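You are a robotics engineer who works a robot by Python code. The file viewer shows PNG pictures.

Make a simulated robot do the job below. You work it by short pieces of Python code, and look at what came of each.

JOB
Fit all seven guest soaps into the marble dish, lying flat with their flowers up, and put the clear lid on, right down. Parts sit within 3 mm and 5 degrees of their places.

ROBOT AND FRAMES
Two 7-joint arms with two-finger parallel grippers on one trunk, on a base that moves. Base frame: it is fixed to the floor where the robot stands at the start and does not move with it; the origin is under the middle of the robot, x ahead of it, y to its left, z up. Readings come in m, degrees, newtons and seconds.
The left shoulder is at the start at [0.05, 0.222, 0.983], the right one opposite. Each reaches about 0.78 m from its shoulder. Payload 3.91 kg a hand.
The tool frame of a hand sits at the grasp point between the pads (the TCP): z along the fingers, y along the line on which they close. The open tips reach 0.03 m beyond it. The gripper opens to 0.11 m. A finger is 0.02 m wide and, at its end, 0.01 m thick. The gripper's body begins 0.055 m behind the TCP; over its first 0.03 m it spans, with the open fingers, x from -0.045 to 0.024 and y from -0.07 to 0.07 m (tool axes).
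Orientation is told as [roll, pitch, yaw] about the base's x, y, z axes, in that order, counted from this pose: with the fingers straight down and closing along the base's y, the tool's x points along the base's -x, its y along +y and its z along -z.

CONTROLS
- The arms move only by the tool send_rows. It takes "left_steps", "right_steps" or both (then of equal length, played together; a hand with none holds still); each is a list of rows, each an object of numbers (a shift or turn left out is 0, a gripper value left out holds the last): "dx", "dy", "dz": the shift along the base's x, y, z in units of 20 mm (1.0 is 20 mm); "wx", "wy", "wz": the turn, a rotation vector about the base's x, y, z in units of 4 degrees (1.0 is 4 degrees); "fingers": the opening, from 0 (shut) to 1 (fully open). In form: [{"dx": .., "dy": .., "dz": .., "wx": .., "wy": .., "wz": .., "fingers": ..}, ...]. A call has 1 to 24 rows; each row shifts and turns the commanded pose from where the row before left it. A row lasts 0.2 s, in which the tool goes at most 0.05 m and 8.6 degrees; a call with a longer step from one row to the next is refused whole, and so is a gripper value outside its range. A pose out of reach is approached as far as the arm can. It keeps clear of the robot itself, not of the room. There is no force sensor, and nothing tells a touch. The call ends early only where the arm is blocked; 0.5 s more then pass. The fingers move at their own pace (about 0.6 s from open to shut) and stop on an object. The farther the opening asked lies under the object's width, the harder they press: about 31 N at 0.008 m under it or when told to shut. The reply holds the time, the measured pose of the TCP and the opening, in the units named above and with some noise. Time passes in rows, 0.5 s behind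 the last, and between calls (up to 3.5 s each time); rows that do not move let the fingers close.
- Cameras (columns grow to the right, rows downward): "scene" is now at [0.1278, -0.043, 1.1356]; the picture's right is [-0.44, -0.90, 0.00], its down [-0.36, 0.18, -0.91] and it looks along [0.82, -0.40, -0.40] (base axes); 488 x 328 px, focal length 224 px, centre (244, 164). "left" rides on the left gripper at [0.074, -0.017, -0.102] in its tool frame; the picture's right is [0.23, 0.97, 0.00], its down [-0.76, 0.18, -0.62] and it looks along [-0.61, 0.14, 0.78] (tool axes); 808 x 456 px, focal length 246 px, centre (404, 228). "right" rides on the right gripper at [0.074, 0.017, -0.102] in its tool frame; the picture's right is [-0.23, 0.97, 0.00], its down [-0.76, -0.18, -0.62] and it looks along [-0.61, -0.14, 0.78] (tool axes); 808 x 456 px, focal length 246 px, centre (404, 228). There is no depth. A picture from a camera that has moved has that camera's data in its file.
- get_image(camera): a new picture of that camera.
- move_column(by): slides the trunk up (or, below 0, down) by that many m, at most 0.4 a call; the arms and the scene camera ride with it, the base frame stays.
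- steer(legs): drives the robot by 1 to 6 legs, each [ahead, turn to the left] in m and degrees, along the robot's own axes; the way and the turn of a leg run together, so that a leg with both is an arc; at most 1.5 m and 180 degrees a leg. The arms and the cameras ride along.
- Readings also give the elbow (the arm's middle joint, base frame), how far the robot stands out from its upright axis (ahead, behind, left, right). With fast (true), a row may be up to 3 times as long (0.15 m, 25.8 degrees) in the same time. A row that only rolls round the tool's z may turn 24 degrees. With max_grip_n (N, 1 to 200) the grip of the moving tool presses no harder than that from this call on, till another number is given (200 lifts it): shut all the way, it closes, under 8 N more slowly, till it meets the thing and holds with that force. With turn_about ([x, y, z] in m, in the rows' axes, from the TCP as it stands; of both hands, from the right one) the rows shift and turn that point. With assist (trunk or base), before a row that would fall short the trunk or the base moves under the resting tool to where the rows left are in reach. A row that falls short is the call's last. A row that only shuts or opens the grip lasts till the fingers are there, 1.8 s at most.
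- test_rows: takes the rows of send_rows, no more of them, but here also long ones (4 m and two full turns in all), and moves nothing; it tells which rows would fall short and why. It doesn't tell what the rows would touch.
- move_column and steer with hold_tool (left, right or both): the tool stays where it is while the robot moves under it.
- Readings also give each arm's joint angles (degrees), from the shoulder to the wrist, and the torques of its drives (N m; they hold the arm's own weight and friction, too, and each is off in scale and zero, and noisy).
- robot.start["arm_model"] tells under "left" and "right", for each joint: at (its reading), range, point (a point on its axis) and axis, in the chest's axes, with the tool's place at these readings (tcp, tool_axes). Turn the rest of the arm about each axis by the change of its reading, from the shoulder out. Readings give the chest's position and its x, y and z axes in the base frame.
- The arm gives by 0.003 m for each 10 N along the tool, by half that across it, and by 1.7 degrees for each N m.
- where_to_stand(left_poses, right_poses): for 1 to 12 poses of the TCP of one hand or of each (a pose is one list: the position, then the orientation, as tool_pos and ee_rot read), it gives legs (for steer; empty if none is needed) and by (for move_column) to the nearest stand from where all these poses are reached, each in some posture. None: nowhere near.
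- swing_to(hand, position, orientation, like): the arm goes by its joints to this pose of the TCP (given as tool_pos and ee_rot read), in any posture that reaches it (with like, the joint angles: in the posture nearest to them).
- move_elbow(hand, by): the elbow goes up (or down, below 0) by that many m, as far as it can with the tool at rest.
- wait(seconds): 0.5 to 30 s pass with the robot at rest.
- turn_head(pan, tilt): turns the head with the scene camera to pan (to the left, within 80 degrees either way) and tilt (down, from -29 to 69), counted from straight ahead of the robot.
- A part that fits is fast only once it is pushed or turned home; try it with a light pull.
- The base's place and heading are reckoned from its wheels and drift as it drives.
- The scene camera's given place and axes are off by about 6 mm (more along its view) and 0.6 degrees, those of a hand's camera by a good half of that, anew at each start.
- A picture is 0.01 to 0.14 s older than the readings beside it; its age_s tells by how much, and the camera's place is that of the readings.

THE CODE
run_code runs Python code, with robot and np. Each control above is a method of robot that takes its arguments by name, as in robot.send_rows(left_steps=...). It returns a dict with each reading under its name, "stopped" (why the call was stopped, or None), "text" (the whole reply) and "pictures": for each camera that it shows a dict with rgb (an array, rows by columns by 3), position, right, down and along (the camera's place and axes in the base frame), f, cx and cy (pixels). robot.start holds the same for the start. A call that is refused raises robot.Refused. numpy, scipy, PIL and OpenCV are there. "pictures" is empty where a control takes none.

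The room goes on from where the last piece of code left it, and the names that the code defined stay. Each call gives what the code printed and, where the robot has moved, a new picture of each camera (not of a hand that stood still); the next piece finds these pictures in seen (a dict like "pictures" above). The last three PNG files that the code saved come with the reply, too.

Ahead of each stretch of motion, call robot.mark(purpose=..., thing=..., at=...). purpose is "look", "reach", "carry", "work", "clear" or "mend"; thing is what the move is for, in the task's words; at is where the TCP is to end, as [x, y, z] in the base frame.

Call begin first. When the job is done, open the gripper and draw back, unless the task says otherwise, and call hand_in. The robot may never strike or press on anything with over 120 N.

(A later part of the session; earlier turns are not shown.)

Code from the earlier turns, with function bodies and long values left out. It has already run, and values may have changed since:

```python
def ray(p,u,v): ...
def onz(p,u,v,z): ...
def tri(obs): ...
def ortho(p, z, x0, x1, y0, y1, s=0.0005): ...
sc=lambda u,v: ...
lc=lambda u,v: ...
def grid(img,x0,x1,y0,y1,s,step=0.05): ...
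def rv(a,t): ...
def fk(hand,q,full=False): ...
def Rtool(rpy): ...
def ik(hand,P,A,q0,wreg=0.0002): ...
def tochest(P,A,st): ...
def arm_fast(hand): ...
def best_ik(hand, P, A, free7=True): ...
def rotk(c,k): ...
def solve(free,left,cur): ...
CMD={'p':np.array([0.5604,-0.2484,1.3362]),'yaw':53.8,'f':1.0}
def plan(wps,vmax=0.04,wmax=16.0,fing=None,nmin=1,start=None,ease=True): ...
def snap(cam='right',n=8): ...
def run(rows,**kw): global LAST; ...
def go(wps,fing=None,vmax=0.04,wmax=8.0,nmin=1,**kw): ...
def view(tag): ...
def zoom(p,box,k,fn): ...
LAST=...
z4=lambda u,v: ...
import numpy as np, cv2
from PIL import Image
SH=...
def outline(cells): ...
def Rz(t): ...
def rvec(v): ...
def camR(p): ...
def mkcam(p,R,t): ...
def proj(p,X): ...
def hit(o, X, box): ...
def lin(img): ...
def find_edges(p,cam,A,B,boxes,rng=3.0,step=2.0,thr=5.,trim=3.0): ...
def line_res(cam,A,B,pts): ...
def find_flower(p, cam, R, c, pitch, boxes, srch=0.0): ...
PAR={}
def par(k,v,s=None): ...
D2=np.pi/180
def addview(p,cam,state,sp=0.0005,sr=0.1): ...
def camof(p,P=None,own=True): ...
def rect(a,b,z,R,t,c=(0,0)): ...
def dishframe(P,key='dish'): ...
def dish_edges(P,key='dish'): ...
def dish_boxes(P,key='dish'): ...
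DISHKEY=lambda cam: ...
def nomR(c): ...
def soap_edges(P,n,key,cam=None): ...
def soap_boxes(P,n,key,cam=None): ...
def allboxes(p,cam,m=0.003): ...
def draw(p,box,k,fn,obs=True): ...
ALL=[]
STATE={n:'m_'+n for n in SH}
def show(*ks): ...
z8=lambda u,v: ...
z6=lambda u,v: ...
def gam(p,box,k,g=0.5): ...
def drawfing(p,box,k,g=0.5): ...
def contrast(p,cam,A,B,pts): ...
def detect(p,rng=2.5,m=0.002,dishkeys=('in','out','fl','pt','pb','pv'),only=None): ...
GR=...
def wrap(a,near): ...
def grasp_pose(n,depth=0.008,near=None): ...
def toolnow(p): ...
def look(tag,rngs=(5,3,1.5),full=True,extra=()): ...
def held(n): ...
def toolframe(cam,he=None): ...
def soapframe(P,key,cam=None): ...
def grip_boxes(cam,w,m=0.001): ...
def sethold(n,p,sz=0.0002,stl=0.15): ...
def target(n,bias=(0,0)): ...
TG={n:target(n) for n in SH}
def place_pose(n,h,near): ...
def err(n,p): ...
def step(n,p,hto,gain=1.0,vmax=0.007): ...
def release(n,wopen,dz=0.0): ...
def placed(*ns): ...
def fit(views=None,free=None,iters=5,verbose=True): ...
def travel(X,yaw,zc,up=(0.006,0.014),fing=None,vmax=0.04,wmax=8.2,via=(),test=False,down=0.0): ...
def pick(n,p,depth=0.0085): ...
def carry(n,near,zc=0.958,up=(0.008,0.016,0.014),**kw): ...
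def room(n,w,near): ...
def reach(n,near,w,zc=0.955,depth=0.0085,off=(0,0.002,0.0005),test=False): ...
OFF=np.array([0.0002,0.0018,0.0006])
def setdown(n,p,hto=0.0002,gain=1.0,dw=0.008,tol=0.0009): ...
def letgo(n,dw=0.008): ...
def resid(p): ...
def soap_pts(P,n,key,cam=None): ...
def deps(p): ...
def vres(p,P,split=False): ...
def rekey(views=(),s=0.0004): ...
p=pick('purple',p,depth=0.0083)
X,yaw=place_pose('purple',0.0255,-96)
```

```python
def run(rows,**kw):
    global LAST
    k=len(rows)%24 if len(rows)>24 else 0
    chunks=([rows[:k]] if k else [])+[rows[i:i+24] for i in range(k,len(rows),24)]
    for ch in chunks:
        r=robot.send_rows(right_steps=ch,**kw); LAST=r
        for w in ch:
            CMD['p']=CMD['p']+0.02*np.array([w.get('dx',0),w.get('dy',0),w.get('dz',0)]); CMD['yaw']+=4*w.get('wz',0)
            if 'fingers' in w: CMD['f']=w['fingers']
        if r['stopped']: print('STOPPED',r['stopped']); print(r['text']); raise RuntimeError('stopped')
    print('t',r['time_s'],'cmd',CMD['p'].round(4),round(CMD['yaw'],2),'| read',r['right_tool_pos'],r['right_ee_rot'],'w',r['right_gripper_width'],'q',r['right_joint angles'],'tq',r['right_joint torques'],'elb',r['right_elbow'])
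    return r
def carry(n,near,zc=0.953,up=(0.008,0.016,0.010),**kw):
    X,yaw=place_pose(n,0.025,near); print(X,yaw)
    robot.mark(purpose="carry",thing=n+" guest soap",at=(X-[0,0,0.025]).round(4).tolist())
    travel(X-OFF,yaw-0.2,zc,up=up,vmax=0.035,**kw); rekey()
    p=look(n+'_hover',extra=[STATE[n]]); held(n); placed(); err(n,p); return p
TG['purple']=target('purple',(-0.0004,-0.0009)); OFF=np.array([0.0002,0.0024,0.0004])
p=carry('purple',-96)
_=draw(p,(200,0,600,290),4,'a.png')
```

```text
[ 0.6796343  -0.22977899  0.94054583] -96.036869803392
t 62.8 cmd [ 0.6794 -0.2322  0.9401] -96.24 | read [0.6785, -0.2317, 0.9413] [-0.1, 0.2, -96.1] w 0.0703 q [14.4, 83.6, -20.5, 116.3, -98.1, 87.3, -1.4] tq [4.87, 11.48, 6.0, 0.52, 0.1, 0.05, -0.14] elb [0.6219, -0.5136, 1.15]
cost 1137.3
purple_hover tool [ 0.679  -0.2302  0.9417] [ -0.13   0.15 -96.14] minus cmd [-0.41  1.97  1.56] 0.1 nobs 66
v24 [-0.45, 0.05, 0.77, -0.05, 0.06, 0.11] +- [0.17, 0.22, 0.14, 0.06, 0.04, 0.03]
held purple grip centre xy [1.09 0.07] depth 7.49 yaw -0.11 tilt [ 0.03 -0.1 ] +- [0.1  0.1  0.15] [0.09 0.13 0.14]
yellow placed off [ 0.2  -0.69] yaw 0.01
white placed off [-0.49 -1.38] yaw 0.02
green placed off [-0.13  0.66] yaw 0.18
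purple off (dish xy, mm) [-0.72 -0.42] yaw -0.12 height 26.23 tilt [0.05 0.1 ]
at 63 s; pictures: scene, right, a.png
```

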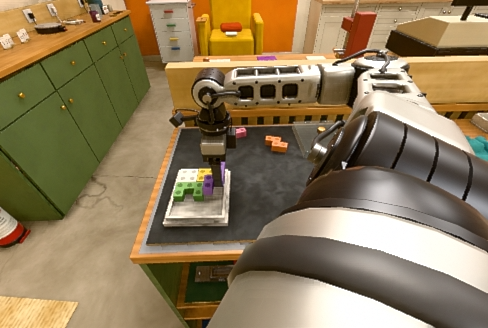

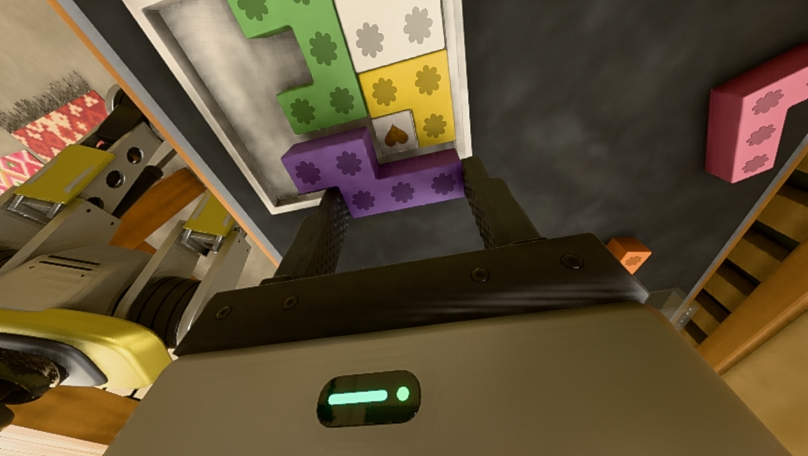

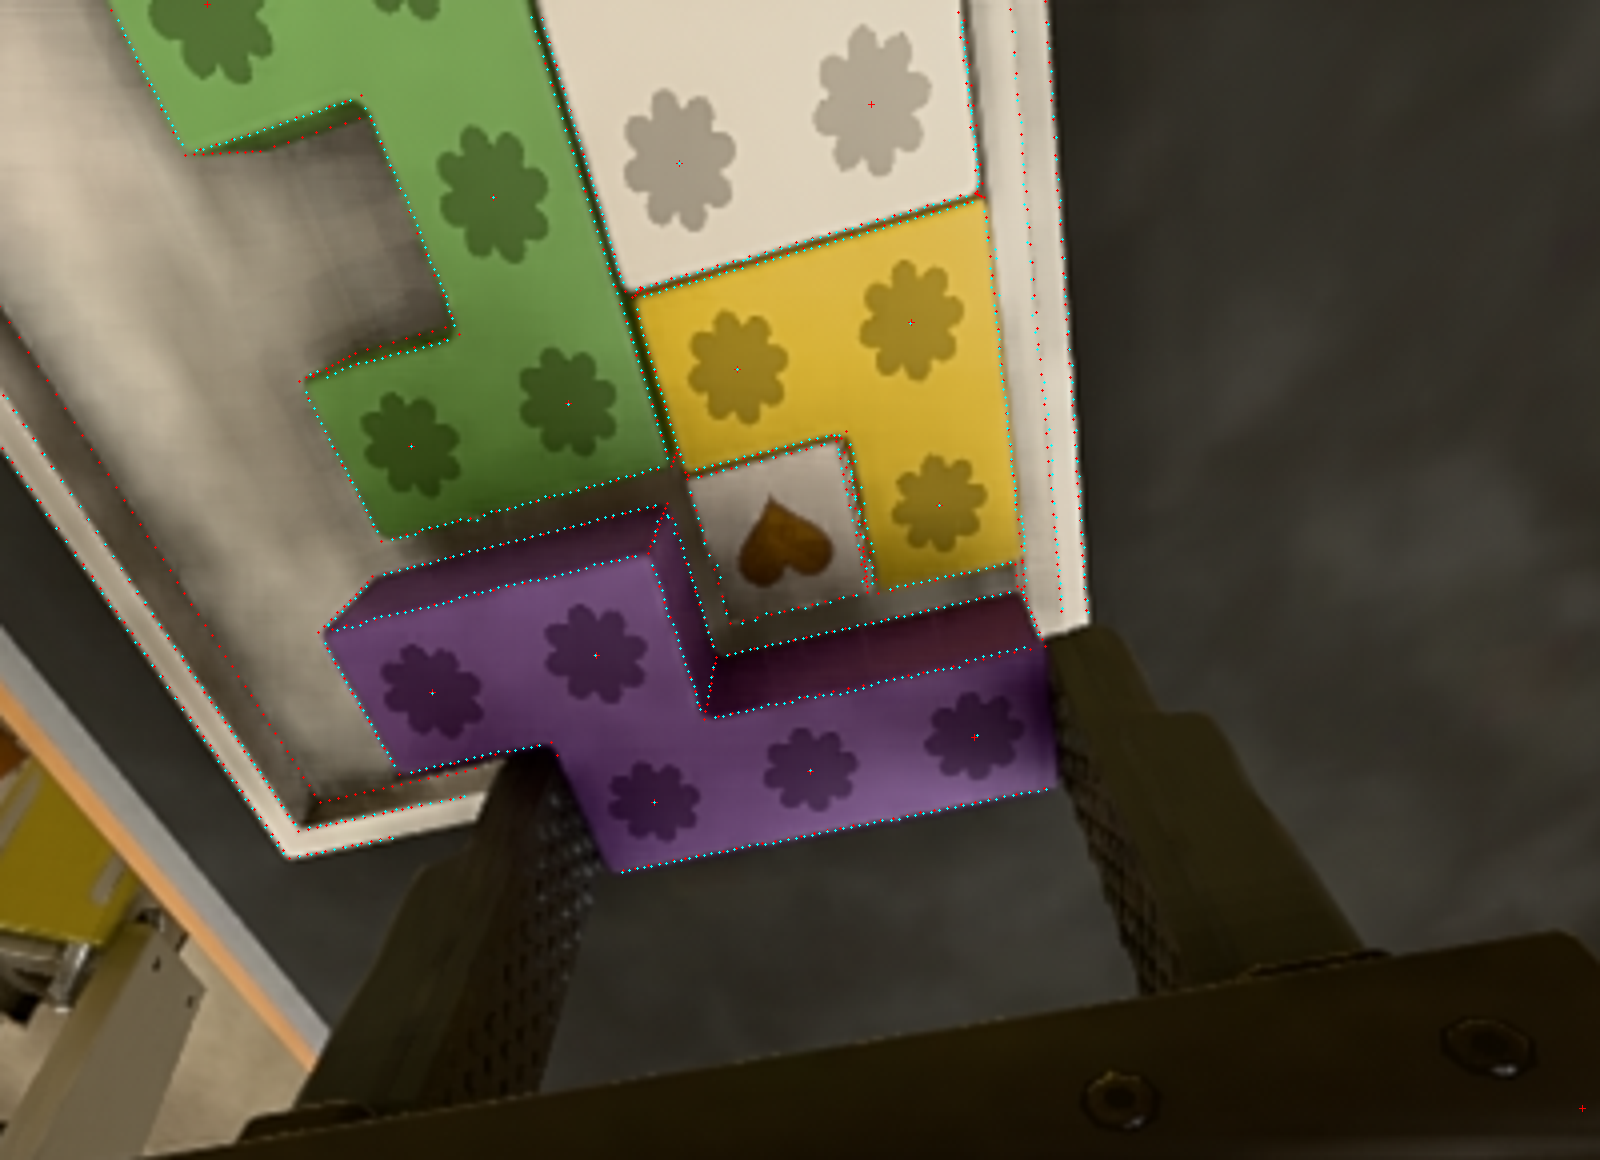

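```python
TG['purple']=target('purple',(-0.0001,-0.0002))
step('purple',p,0.013)
p=look('purple_mid',extra=[],full=False); d,da,h=err('purple',p)
_=draw(p,(240,20,540,260),4,'a.png')
```

```text
purple off (dish xy, mm) [-1.02 -1.12] yaw -0.12 height 26.23 tilt [0.05 0.1 ]
t 63.5 cmd [ 0.6806 -0.2311  0.9269] -96.12 | read [0.6801, -0.2294, 0.9281] [-0.2, 0.2, -96.2] w 0.0703 q [13.8, 82.0, -21.6, 115.3, -100.2, 86.4, -1.8] tq [4.19, 12.29, 6.37, 0.81, 0.15, -0.09, -0.09] elb [0.6212, -0.5108, 1.1386]
purple_mid tool [ 0.6808 -0.229   0.9276] [ -0.17   0.1  -96.22] minus cmd [0.21 2.13 0.7 ] -0.1 nobs 63
v25 [0.3, -0.29, -0.5, -0.07, -0.11, -0.0] +- [0.08, 0.14, 0.07, 0.05, 0.03, 0.01]
purple off (dish xy, mm) [0.6  0.24] yaw -0.19 height 12.13 tilt [-0.01  0.14]
at 64 s; pictures: scene, right, a.png
```

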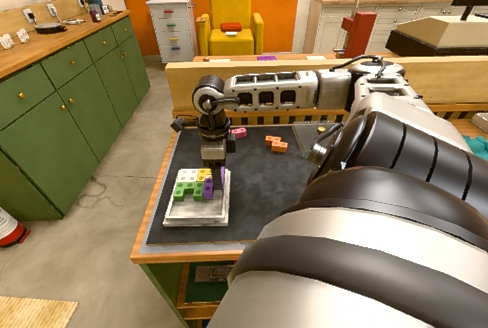

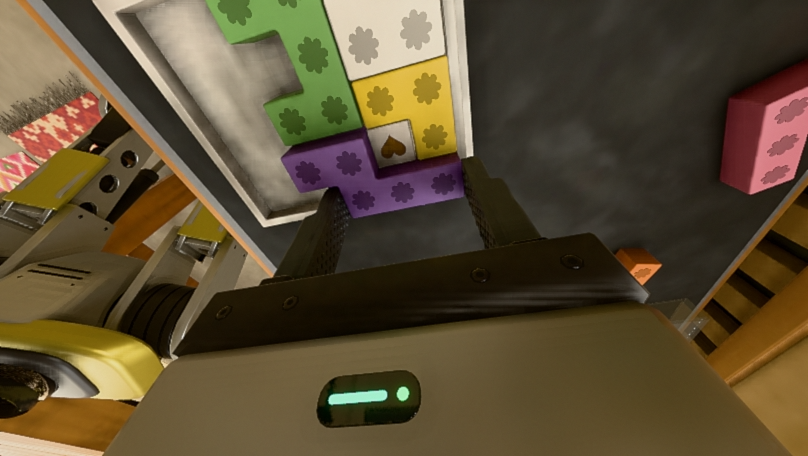

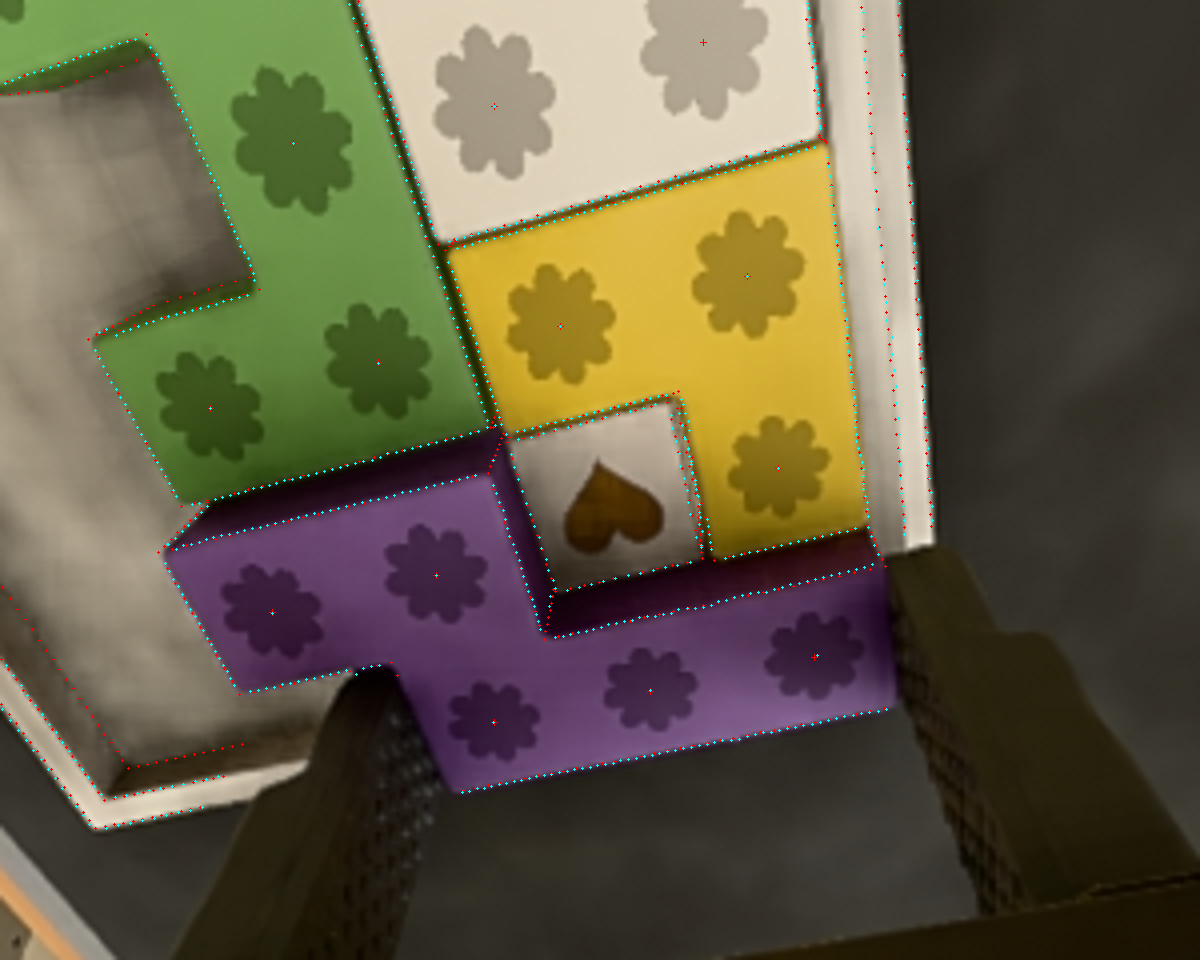

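```python
TG['purple']=target('purple',(0.0002,0.0))
p=setdown('purple',p)
_=draw(p,(240,20,540,260),4,'a.png')
```

```text
purple off (dish xy, mm) [0.3  0.04] yaw -0.19 height 12.13 tilt [-0.01  0.14]
t 64.2 cmd [ 0.6803 -0.2311  0.915 ] -95.93 | read [0.6811, -0.2303, 0.9148] [-0.1, -0.1, -95.8] w 0.0703 q [13.0, 81.1, -22.5, 114.7, -101.7, 85.2, -2.4] tq [4.2, 12.4, 6.46, 1.58, 0.08, -0.1, 0.01] elb [0.6216, -0.5125, 1.1332]
purple_down tool [ 0.681  -0.2293  0.9156] [-1.300e-01  6.000e-02 -9.568e+01] minus cmd [0.69 1.77 0.61] 0.24 nobs 55
v26 [-0.81, 0.58, 0.94, 0.03, 0.1, -0.02] +- [0.08, 0.13, 0.08, 0.06, 0.03, 0.02]
purple off (dish xy, mm) [ 0.49 -0.42] yaw 0.34 height 0.1 tilt [-0.04  0.1 ]
t 64.8 cmd [ 0.6803 -0.2311  0.915 ] -95.93 | read [0.6812, -0.2303, 0.9148] [-0.1, -0.1, -95.8] w 0.0787 q [13.0, 81.1, -22.5, 114.7, -101.7, 85.1, -2.5] tq [4.23, 11.22, 5.94, 1.27, 0.16, -0.02, -0.03] elb [0.6216, -0.5125, 1.1332]
cost 1306.3
purple_rel tool [ 0.6812 -0.2293  0.9156] [-1.000e-01  9.000e-02 -9.568e+01] minus cmd [0.89 1.78 0.59] 0.25 nobs 56
v27 [-0.67, 0.45, 0.96, 0.04, 0.09, -0.03] +- [0.14, 0.18, 0.13, 0.06, 0.04, 0.03]
yellow placed off [ 0.23 -0.71] yaw 0.02
white placed off [-0.45 -1.4 ] yaw -0.03
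green placed off [-0.1   0.65] yaw 0.23
purple placed off [ 0.78 -0.25] yaw 0.53
at 65 s; pictures: scene, right, a.png
```

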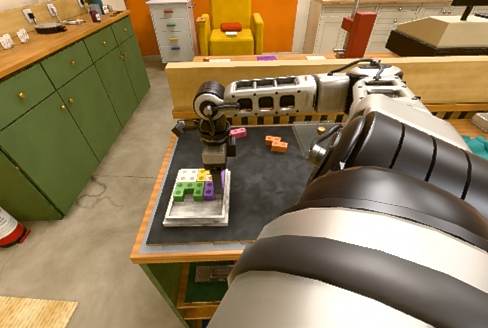

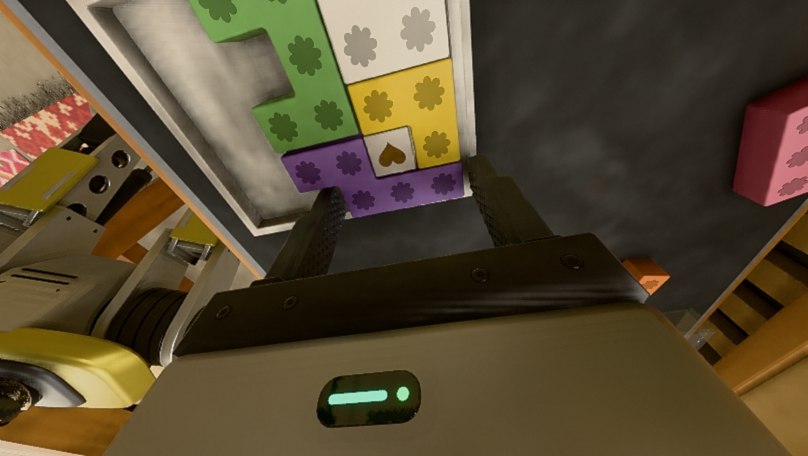

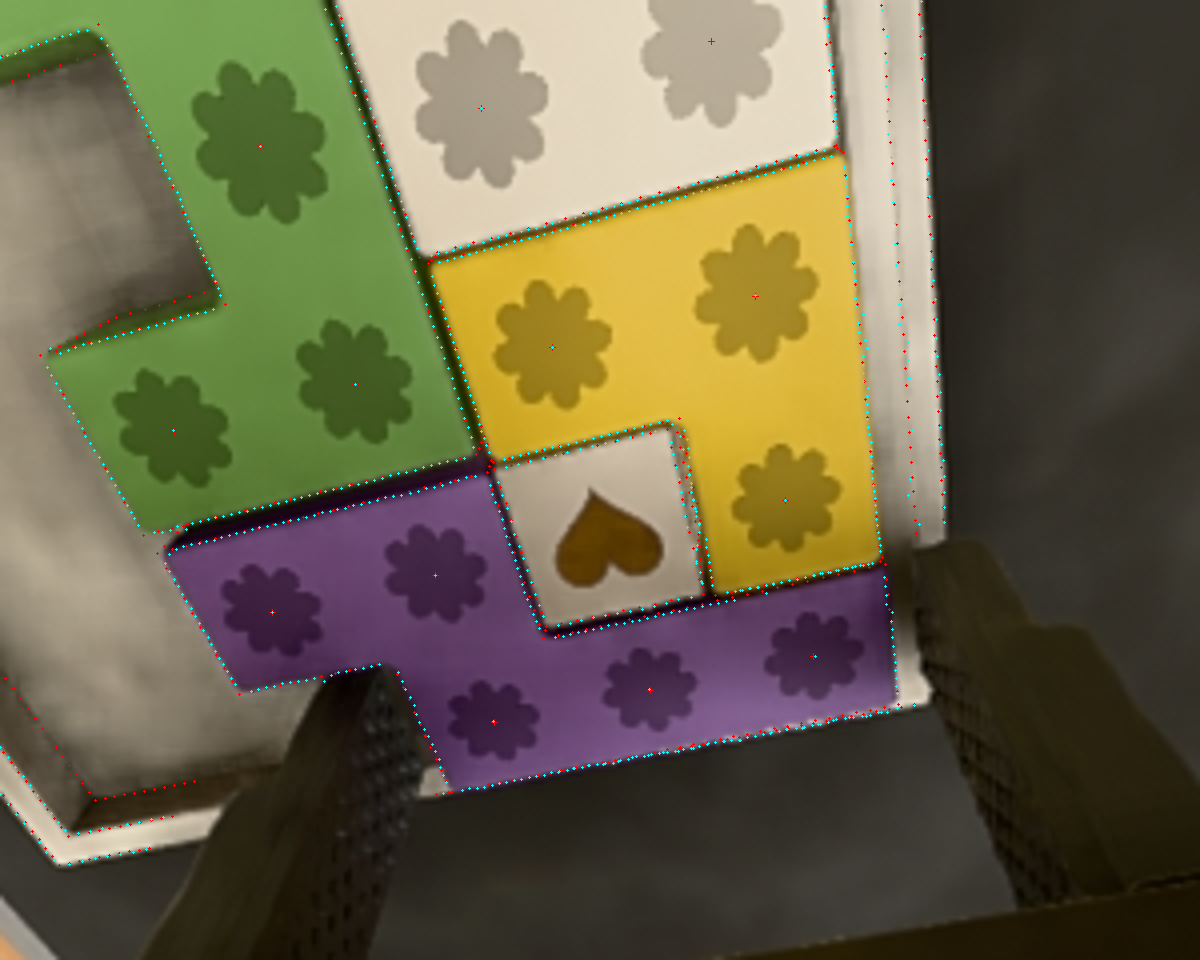

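```python
GR['pink']=((-1,-1.04),-90)
_=reach('pink',-74,0.038,test=True); room('pink',0.038,-74)
B=(0.88,1.12,-0.5,-0.04)
ims=[grid(ortho(camof(q),0.905,*B,s=0.0004),*B,0.0004) for q in (ALL[0],ALL[2],ALL[16])]
Image.fromarray(np.vstack(ims)).save('a.png')
```

```text
[ 0.90687749 -0.28944614  0.90144588] -74.57193744384236
10 every row is in reach
pink {'pink': 3.7}
at 65 s; pictures: scene, a.png
```

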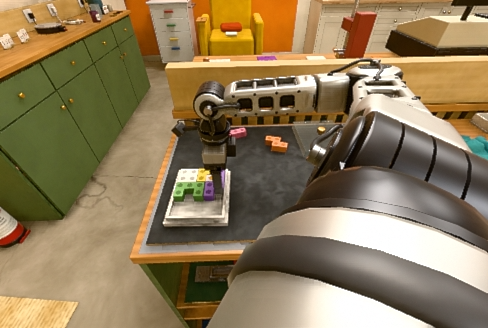

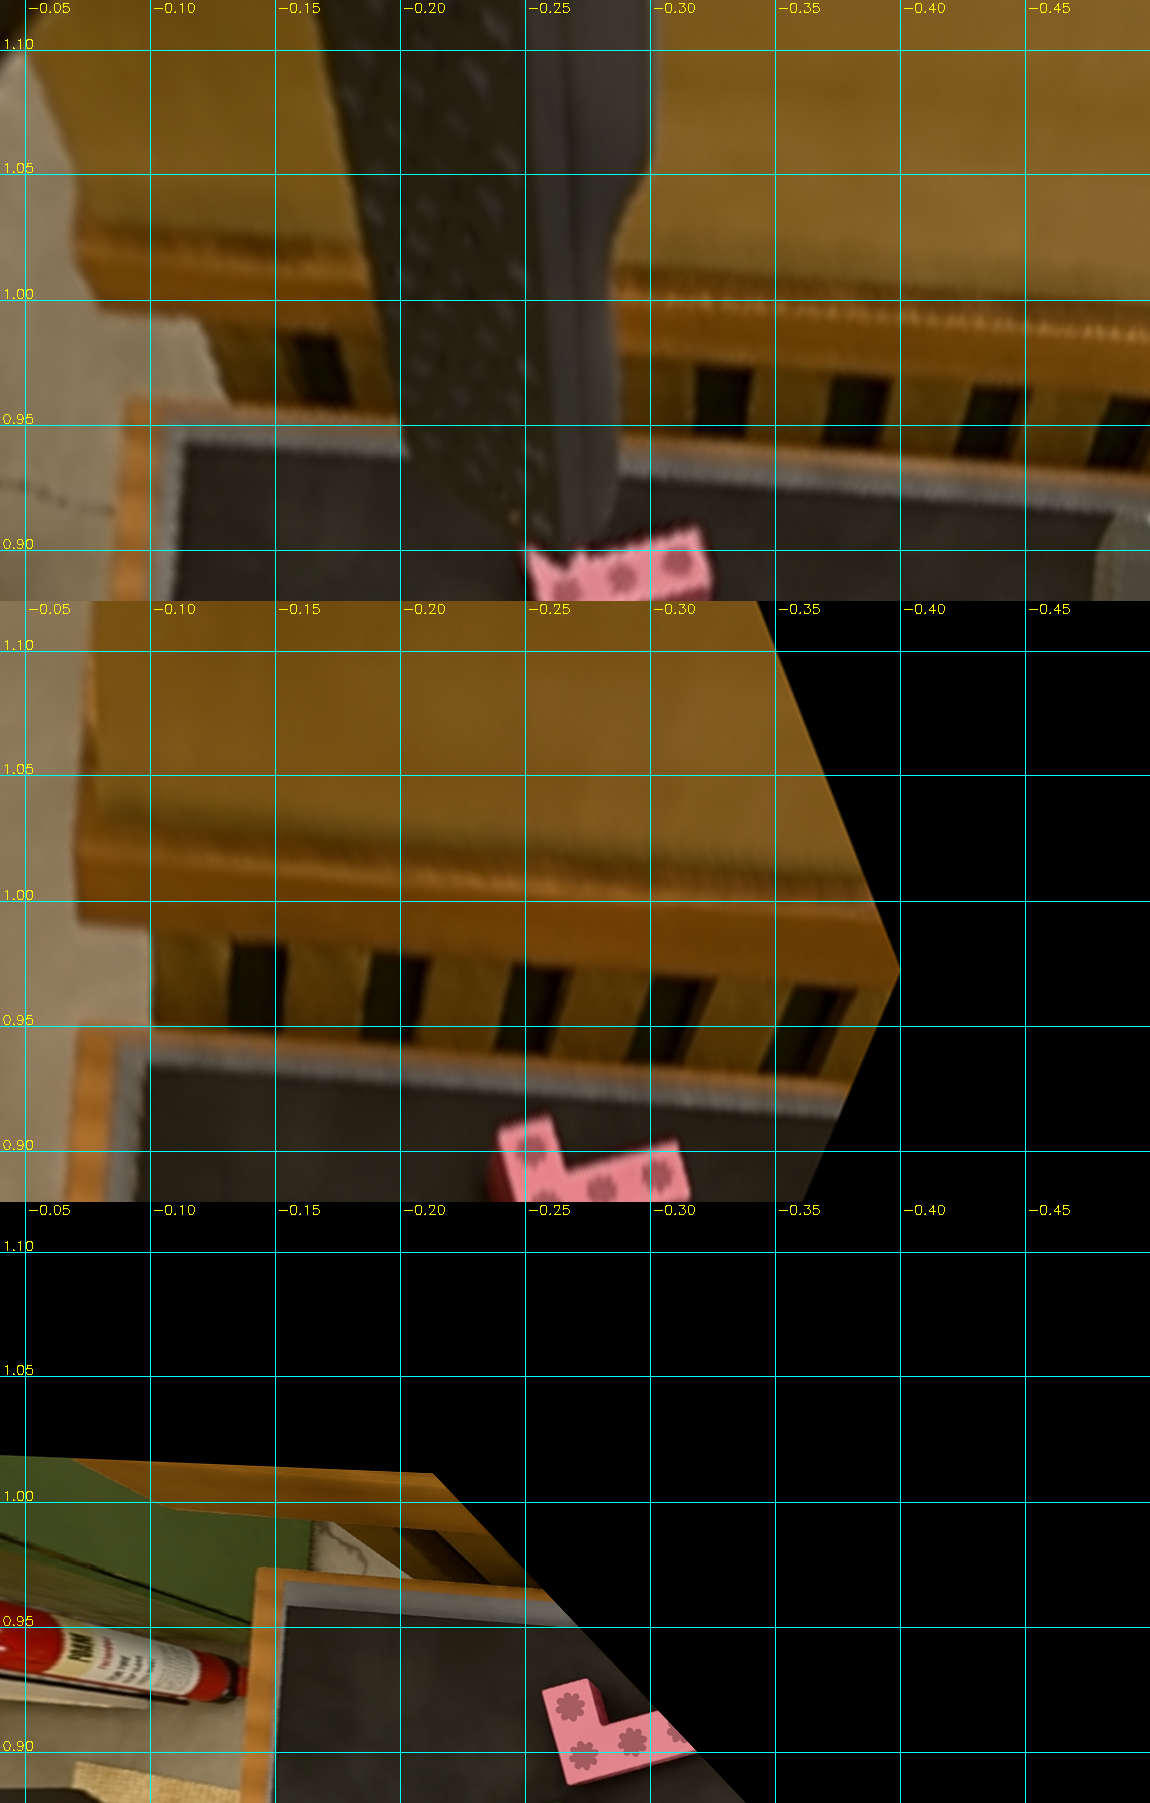

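```python
p=reach('pink',-74,0.038,depth=0.0083)
_=draw(p,(200,0,600,260),4,'a.png')
```

```text
[ 0.90687749 -0.28944614  0.90164588] -74.57193744384236
t 67.3 cmd [ 0.9069 -0.2914  0.9331] -74.57 | read [0.9049, -0.2905, 0.9328] [-0.1, -0.1, -74.3] w 0.0374 q [49.8, 63.0, -29.4, 50.1, -118.2, 96.3, -75.4] tq [6.57, 11.0, 4.35, 4.0, 0.12, -0.1, 0.02] elb [0.6495, -0.4181, 1.1028]
cost 1328.4
pink_pre tool [ 0.9051 -0.289   0.9332] [-1.200e-01  1.000e-02 -7.426e+01] minus cmd [-1.78  2.49  0.06] 0.32 nobs 22
v28 [-0.01, -0.16, 0.28, -0.05, 0.01, 0.09] +- [0.26, 0.28, 0.22, 0.08, 0.06, 0.04]
m_pink [923.39, -258.98, 15.44] +- [0.17, 0.2, 0.06]
at 67 s; pictures: scene, right, a.png
```

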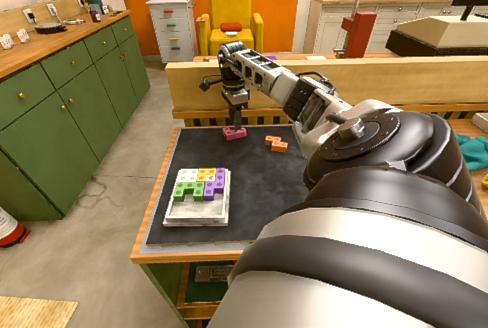

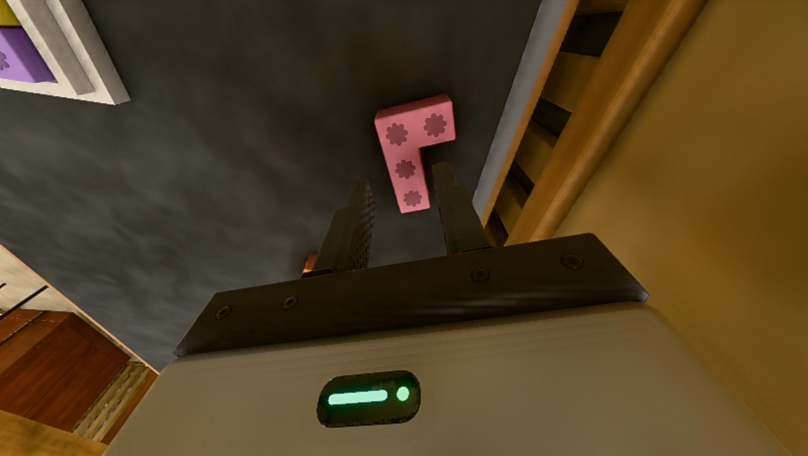

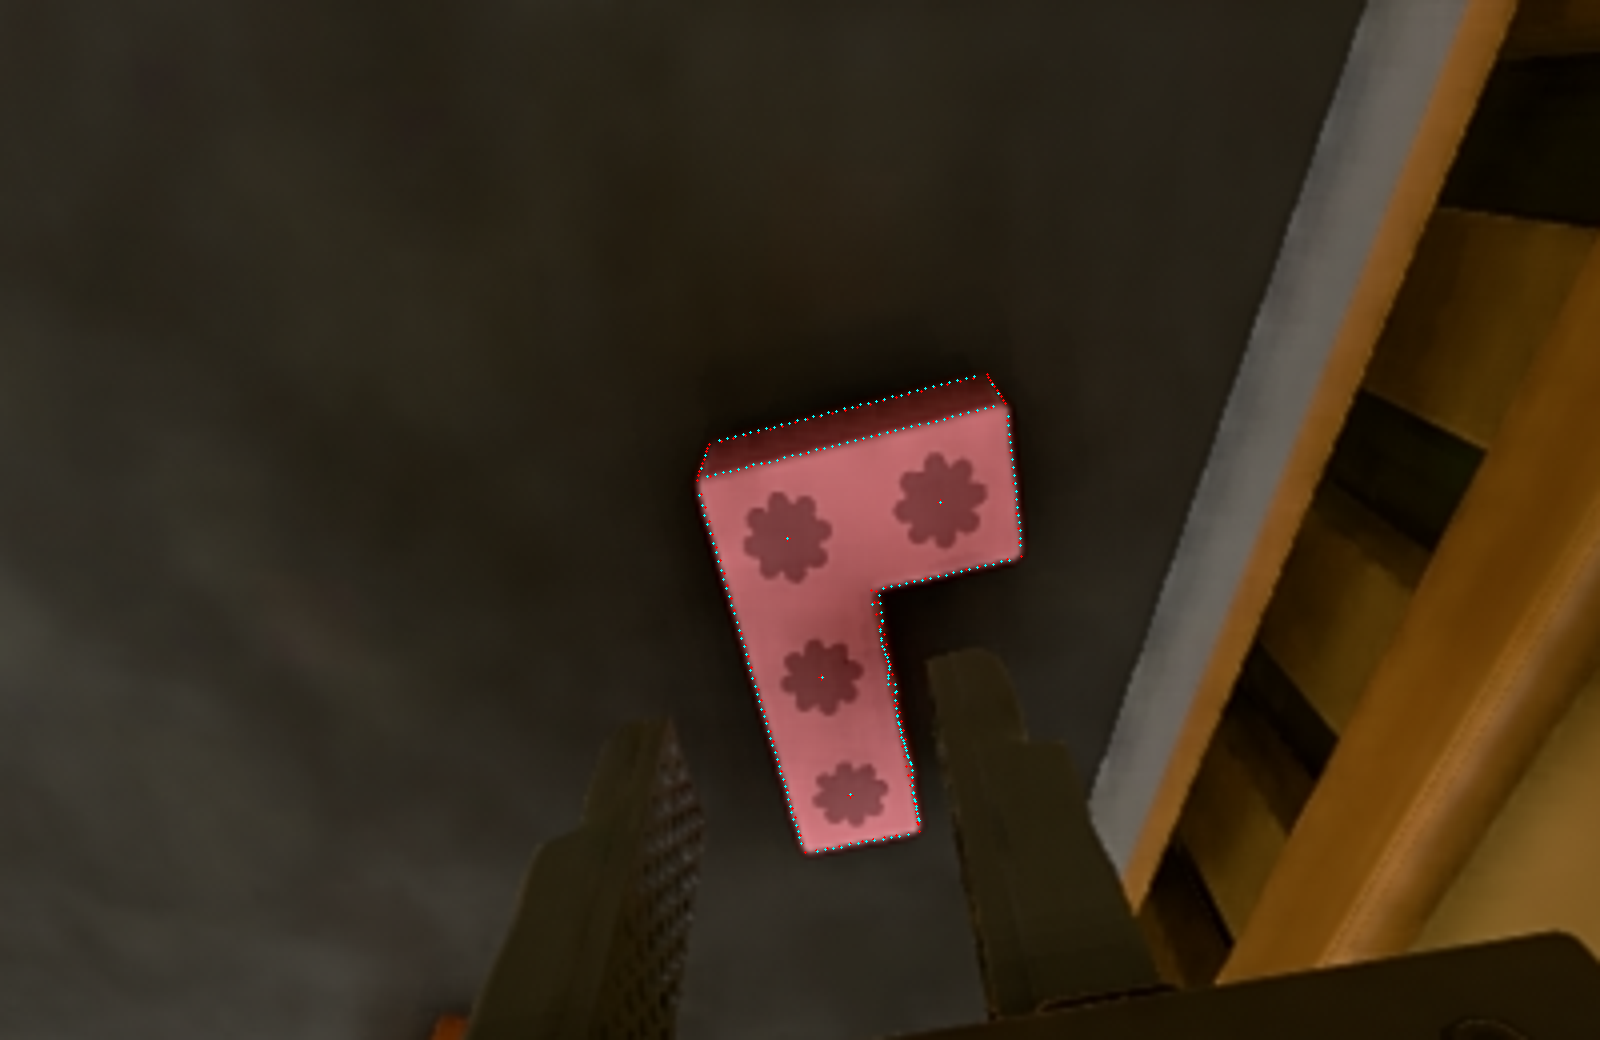

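```python
p=pick('pink',p,depth=0.0083)
_=draw(p,(280,80,560,270),4,'b.png')
assert abs(LAST['right_gripper_width']-0.0225)<0.002
TG['pink']=target('pink',(0.0,-0.0009)); OFF=np.array([0.0002,0.0022,0.0007])
p=carry('pink',-6)
_=draw(p,(200,0,660,290),3,'a.png')
```

```text
shift [  1.79  -0.49 -31.6 ] -0.31
t 69.1 cmd [ 0.9087 -0.2919  0.9015] -74.88 | read [0.9083, -0.2893, 0.9036] [0.0, -0.1, -74.9] w 0.0225 q [48.2, 61.0, -30.3, 46.3, -118.5, 91.8, -76.6] tq [6.88, 10.45, 3.86, 3.65, 0.09, -0.01, -0.07] elb [0.6461, -0.4108, 1.0928]
cost 1340.7
pink_grip tool [ 0.9094 -0.2898  0.9018] [-5.000e-02 -1.200e-01 -7.472e+01] minus cmd [0.72 2.11 0.29] 0.17 nobs 14
v29 [-0.29, 0.25, 0.36, 0.01, 0.06, -0.04] +- [0.42, 0.34, 0.25, 0.09, 0.07, 0.09]
m_pink [923.42, -259.0, 15.43] +- [0.17, 0.19, 0.06]
m_pink2 [925.51, -258.64, 15.6] +- [0.36, 0.36, 0.2]
held pink grip centre xy [-0.77 -0.08] depth 8.09 yaw 0.32 tilt [0.05 0.12] +- [1.  1.  0.2] [1.   0.15 0.15]
[ 0.61050139 -0.22192327  0.93978944] -6.442432672287295
t 72.2 cmd [ 0.6103 -0.2241  0.9391] -6.64 | read [0.6121, -0.2224, 0.9391] [-0.2, 0.2, -6.6] w 0.0224 q [19.3, 83.1, -27.2, 129.3, -99.7, 88.2, -77.3] tq [3.96, 10.03, 5.64, 1.48, 0.13, -0.04, -0.1] elb [0.6238, -0.5116, 1.1411]
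cost 1419.1
pink_hover tool [ 0.6115 -0.2219  0.9394] [-0.07  0.3  -6.62] minus cmd [1.2  2.19 0.34] 0.03 nobs 54
v30 [0.31, -0.56, -0.7, 0.12, 0.03, -0.11] +- [0.26, 0.22, 0.19, 0.03, 0.08, 0.03]
held pink grip centre xy [-0.71 -0.14] depth 8.15 yaw 0.19 tilt [0.04 0.15] +- [0.1  0.08 0.16] [0.12 0.14 0.13]
yellow placed off [ 0.26 -0.48] yaw -0.13
white placed off [-0.44 -1.55] yaw 0.06
green placed off [-0.39  0.61] yaw 0.22
purple placed off [ 0.79 -0.38] yaw 0.45
pink off (dish xy, mm) [ 0.89 -0.05] yaw -0.31 height 24.67 tilt [-0.02  0.45]
at 72 s; pictures: scene, right, b.png, a.png
```

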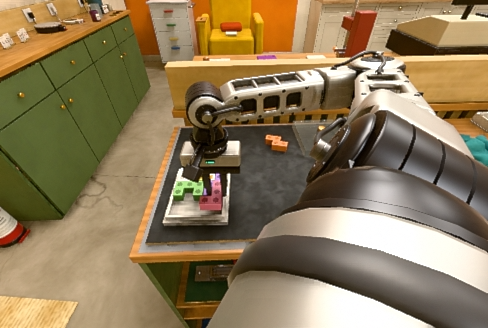

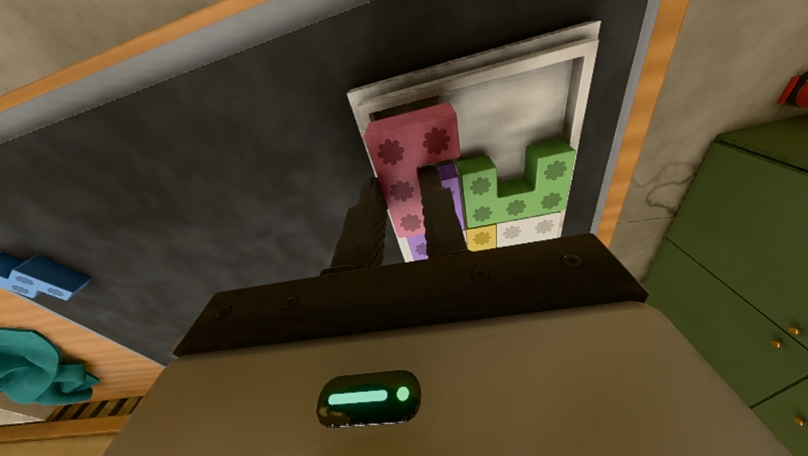

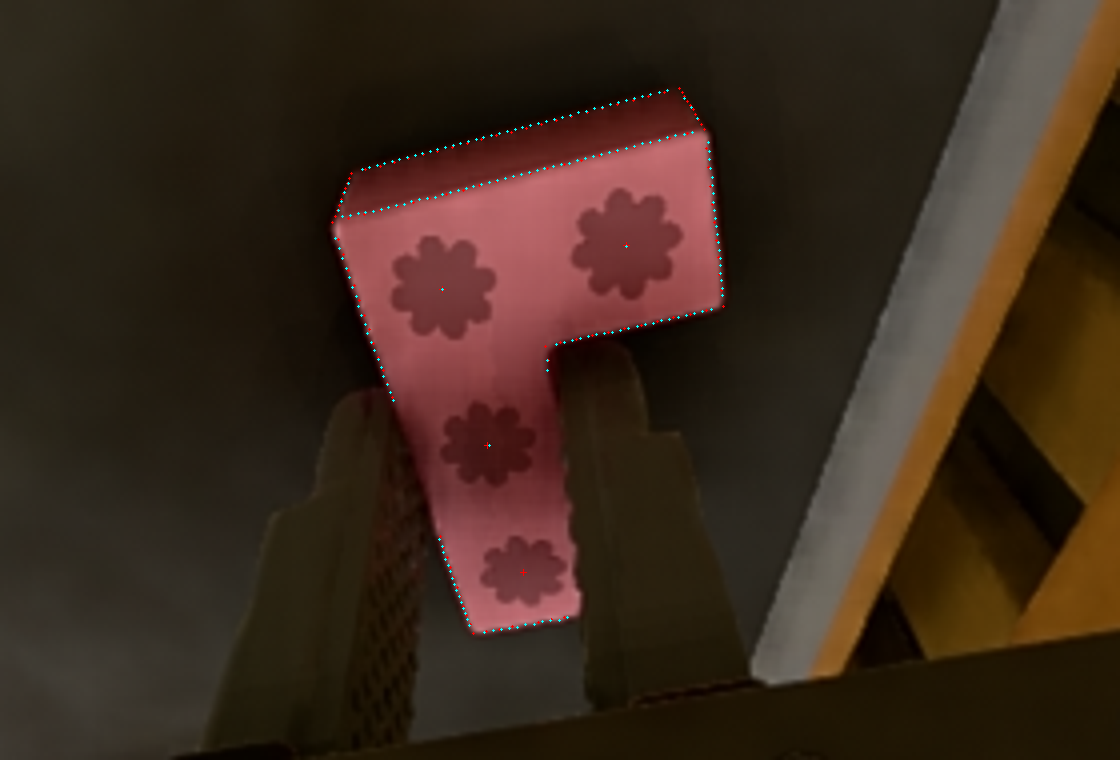

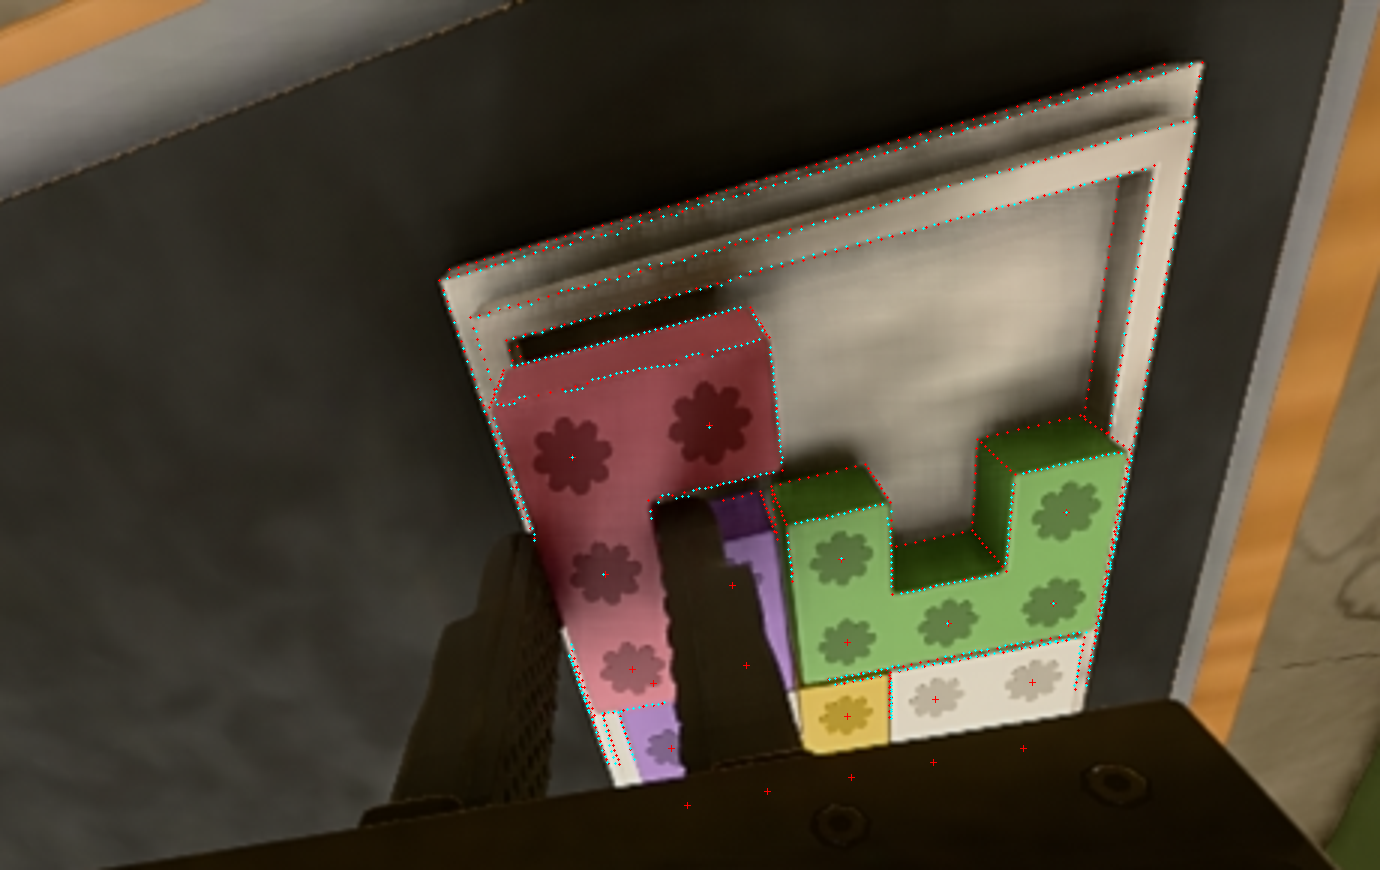

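```python
TG['pink']=target('pink',(0.0001,-0.0003))
step('pink',p,0.013,gain=0.9)
p=look('pink_mid',extra=[],full=False); d,da,h=err('pink',p)
_=draw(p,(320,10,620,260),4,'a.png')
```

```text
pink off (dish xy, mm) [ 0.79 -0.65] yaw -0.31 height 24.67 tilt [-0.02  0.45]
t 72.9 cmd [ 0.6097 -0.2234  0.9274] -6.37 | read [0.6085, -0.2238, 0.9282] [-0.3, 0.3, -6.5] w 0.0224 q [18.1, 82.5, -28.4, 129.1, -101.6, 86.9, -77.1] tq [3.77, 9.96, 5.64, 1.74, 0.11, -0.09, 0.0] elb [0.6236, -0.5065, 1.1369]
pink_mid tool [ 0.6095 -0.2221  0.9278] [-0.09  0.4  -6.38] minus cmd [-0.19  1.35  0.39] -0.01 nobs 48
v31 [-0.32, 0.62, -1.01, 0.0, 0.04, 0.12] +- [0.19, 0.11, 0.14, 0.02, 0.07, 0.02]
pink off (dish xy, mm) [-1.27 -1.06] yaw -0.07 height 13.06 tilt [-0.04  0.55]
at 73 s; pictures: scene, right, a.png
```

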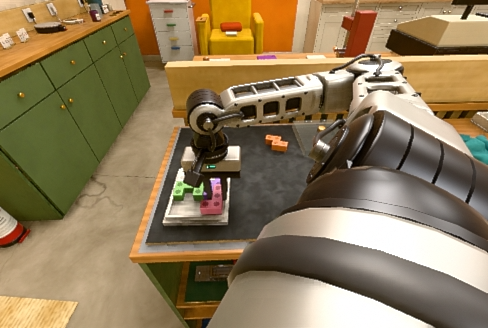

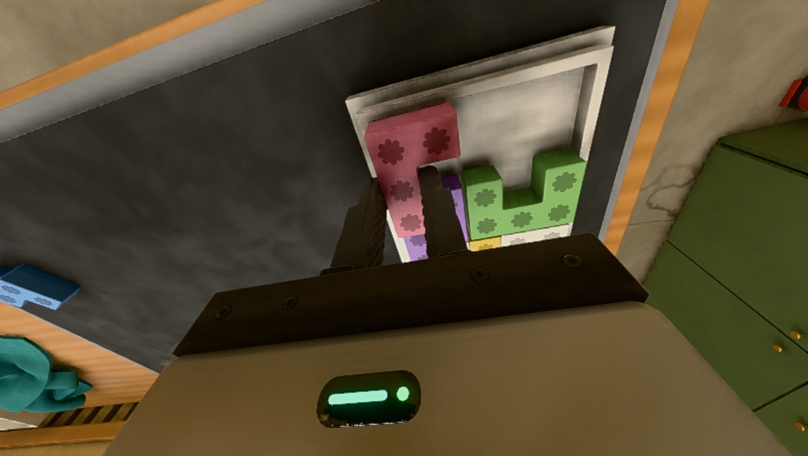

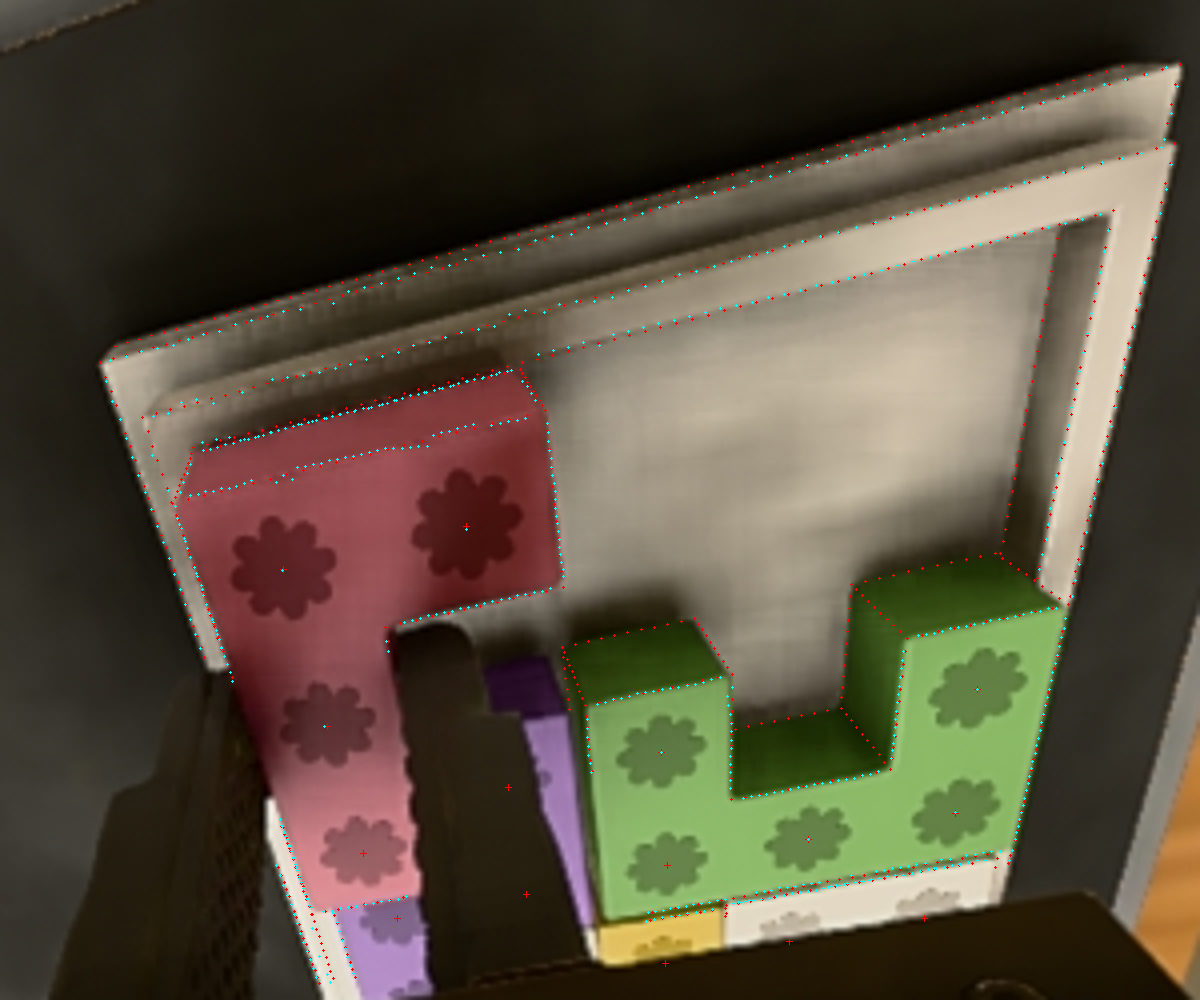

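```python
step('pink',p,0.0122,gain=0.9)
p=look('pink_mid2',extra=[],full=False); d,da,h=err('pink',p)
```

```text
pink off (dish xy, mm) [-1.27 -1.06] yaw -0.07 height 13.06 tilt [-0.04  0.55]
t 73.6 cmd [ 0.6109 -0.2226  0.9266] -6.31 | read [0.6124, -0.2224, 0.9265] [-0.2, 0.2, -6.5] w 0.0224 q [18.3, 82.2, -28.4, 128.6, -101.7, 87.0, -77.5] tq [3.61, 10.84, 5.57, 1.53, 0.18, -0.12, -0.04] elb [0.6241, -0.5108, 1.135]
pink_mid2 tool [ 0.6116 -0.221   0.9272] [-0.06  0.28 -6.38] minus cmd [0.63 1.57 0.67] -0.08 nobs 48
v32 [-0.27, -0.36, 0.88, 0.08, -0.01, 0.03] +- [0.19, 0.1, 0.14, 0.02, 0.07, 0.01]
pink off (dish xy, mm) [0.76 0.24] yaw -0.07 height 12.47 tilt [-0.    0.43]
at 74 s; pictures: scene
```

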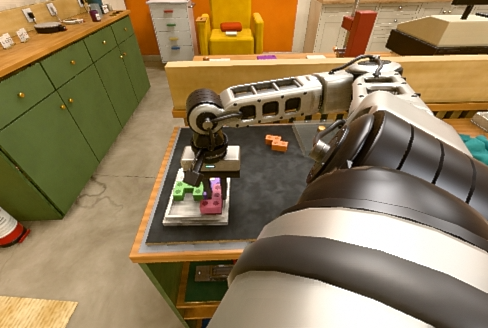

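```python
TG['pink']=target('pink',(0.0003,-0.0002))
p=setdown('pink',p,gain=0.6,tol=0.0013,dw=0.007)
_=draw(p,(320,10,620,260),4,'a.png')
```

```text
pink off (dish xy, mm) [0.56 0.14] yaw -0.07 height 12.47 tilt [-0.    0.43]
t 74.3 cmd [ 0.6106 -0.2226  0.9143] -6.26 | read [0.6114, -0.2225, 0.9144] [-0.1, 0.2, -6.1] w 0.0224 q [17.1, 81.3, -29.5, 128.2, -103.9, 85.8, -77.8] tq [4.02, 10.14, 5.39, 2.1, 0.1, -0.05, -0.01] elb [0.6212, -0.5076, 1.1308]
pink_down tool [ 0.6102 -0.2209  0.9151] [-0.07  0.27 -5.9 ] minus cmd [-0.36  1.72  0.8 ] 0.36 nobs 39
v33 [-0.23, -0.43, -0.28, -0.07, 0.04, 0.01] +- [0.19, 0.1, 0.13, 0.02, 0.08, 0.02]
pink off (dish xy, mm) [-0.82  0.02] yaw 0.41 height 0.33 tilt [-0.02  0.42]
t 74.9 cmd [ 0.6106 -0.2226  0.9143] -6.26 | read [0.6114, -0.2225, 0.9143] [-0.1, 0.2, -6.0] w 0.0295 q [17.1, 81.3, -29.5, 128.3, -103.9, 85.8, -77.8] tq [4.05, 10.31, 5.65, 1.63, 0.2, -0.03, -0.1] elb [0.6212, -0.5076, 1.1308]
cost 1670.8
pink_rel tool [ 0.6103 -0.2209  0.915 ] [-0.05  0.27 -5.91] minus cmd [-0.31  1.72  0.73] 0.35 nobs 37
v34 [-0.17, -0.35, -0.25, -0.07, 0.04, -0.01] +- [0.23, 0.18, 0.17, 0.03, 0.08, 0.03]
yellow placed off [ 0.26 -0.5 ] yaw -0.13
white placed off [-0.42 -1.58] yaw 0.08
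green placed off [-0.34  0.55] yaw 0.24
purple placed off [ 0.81 -0.42] yaw 0.37
pink placed off [-0.44 -0.18] yaw 0.37
at 75 s; pictures: scene, right, a.png
```

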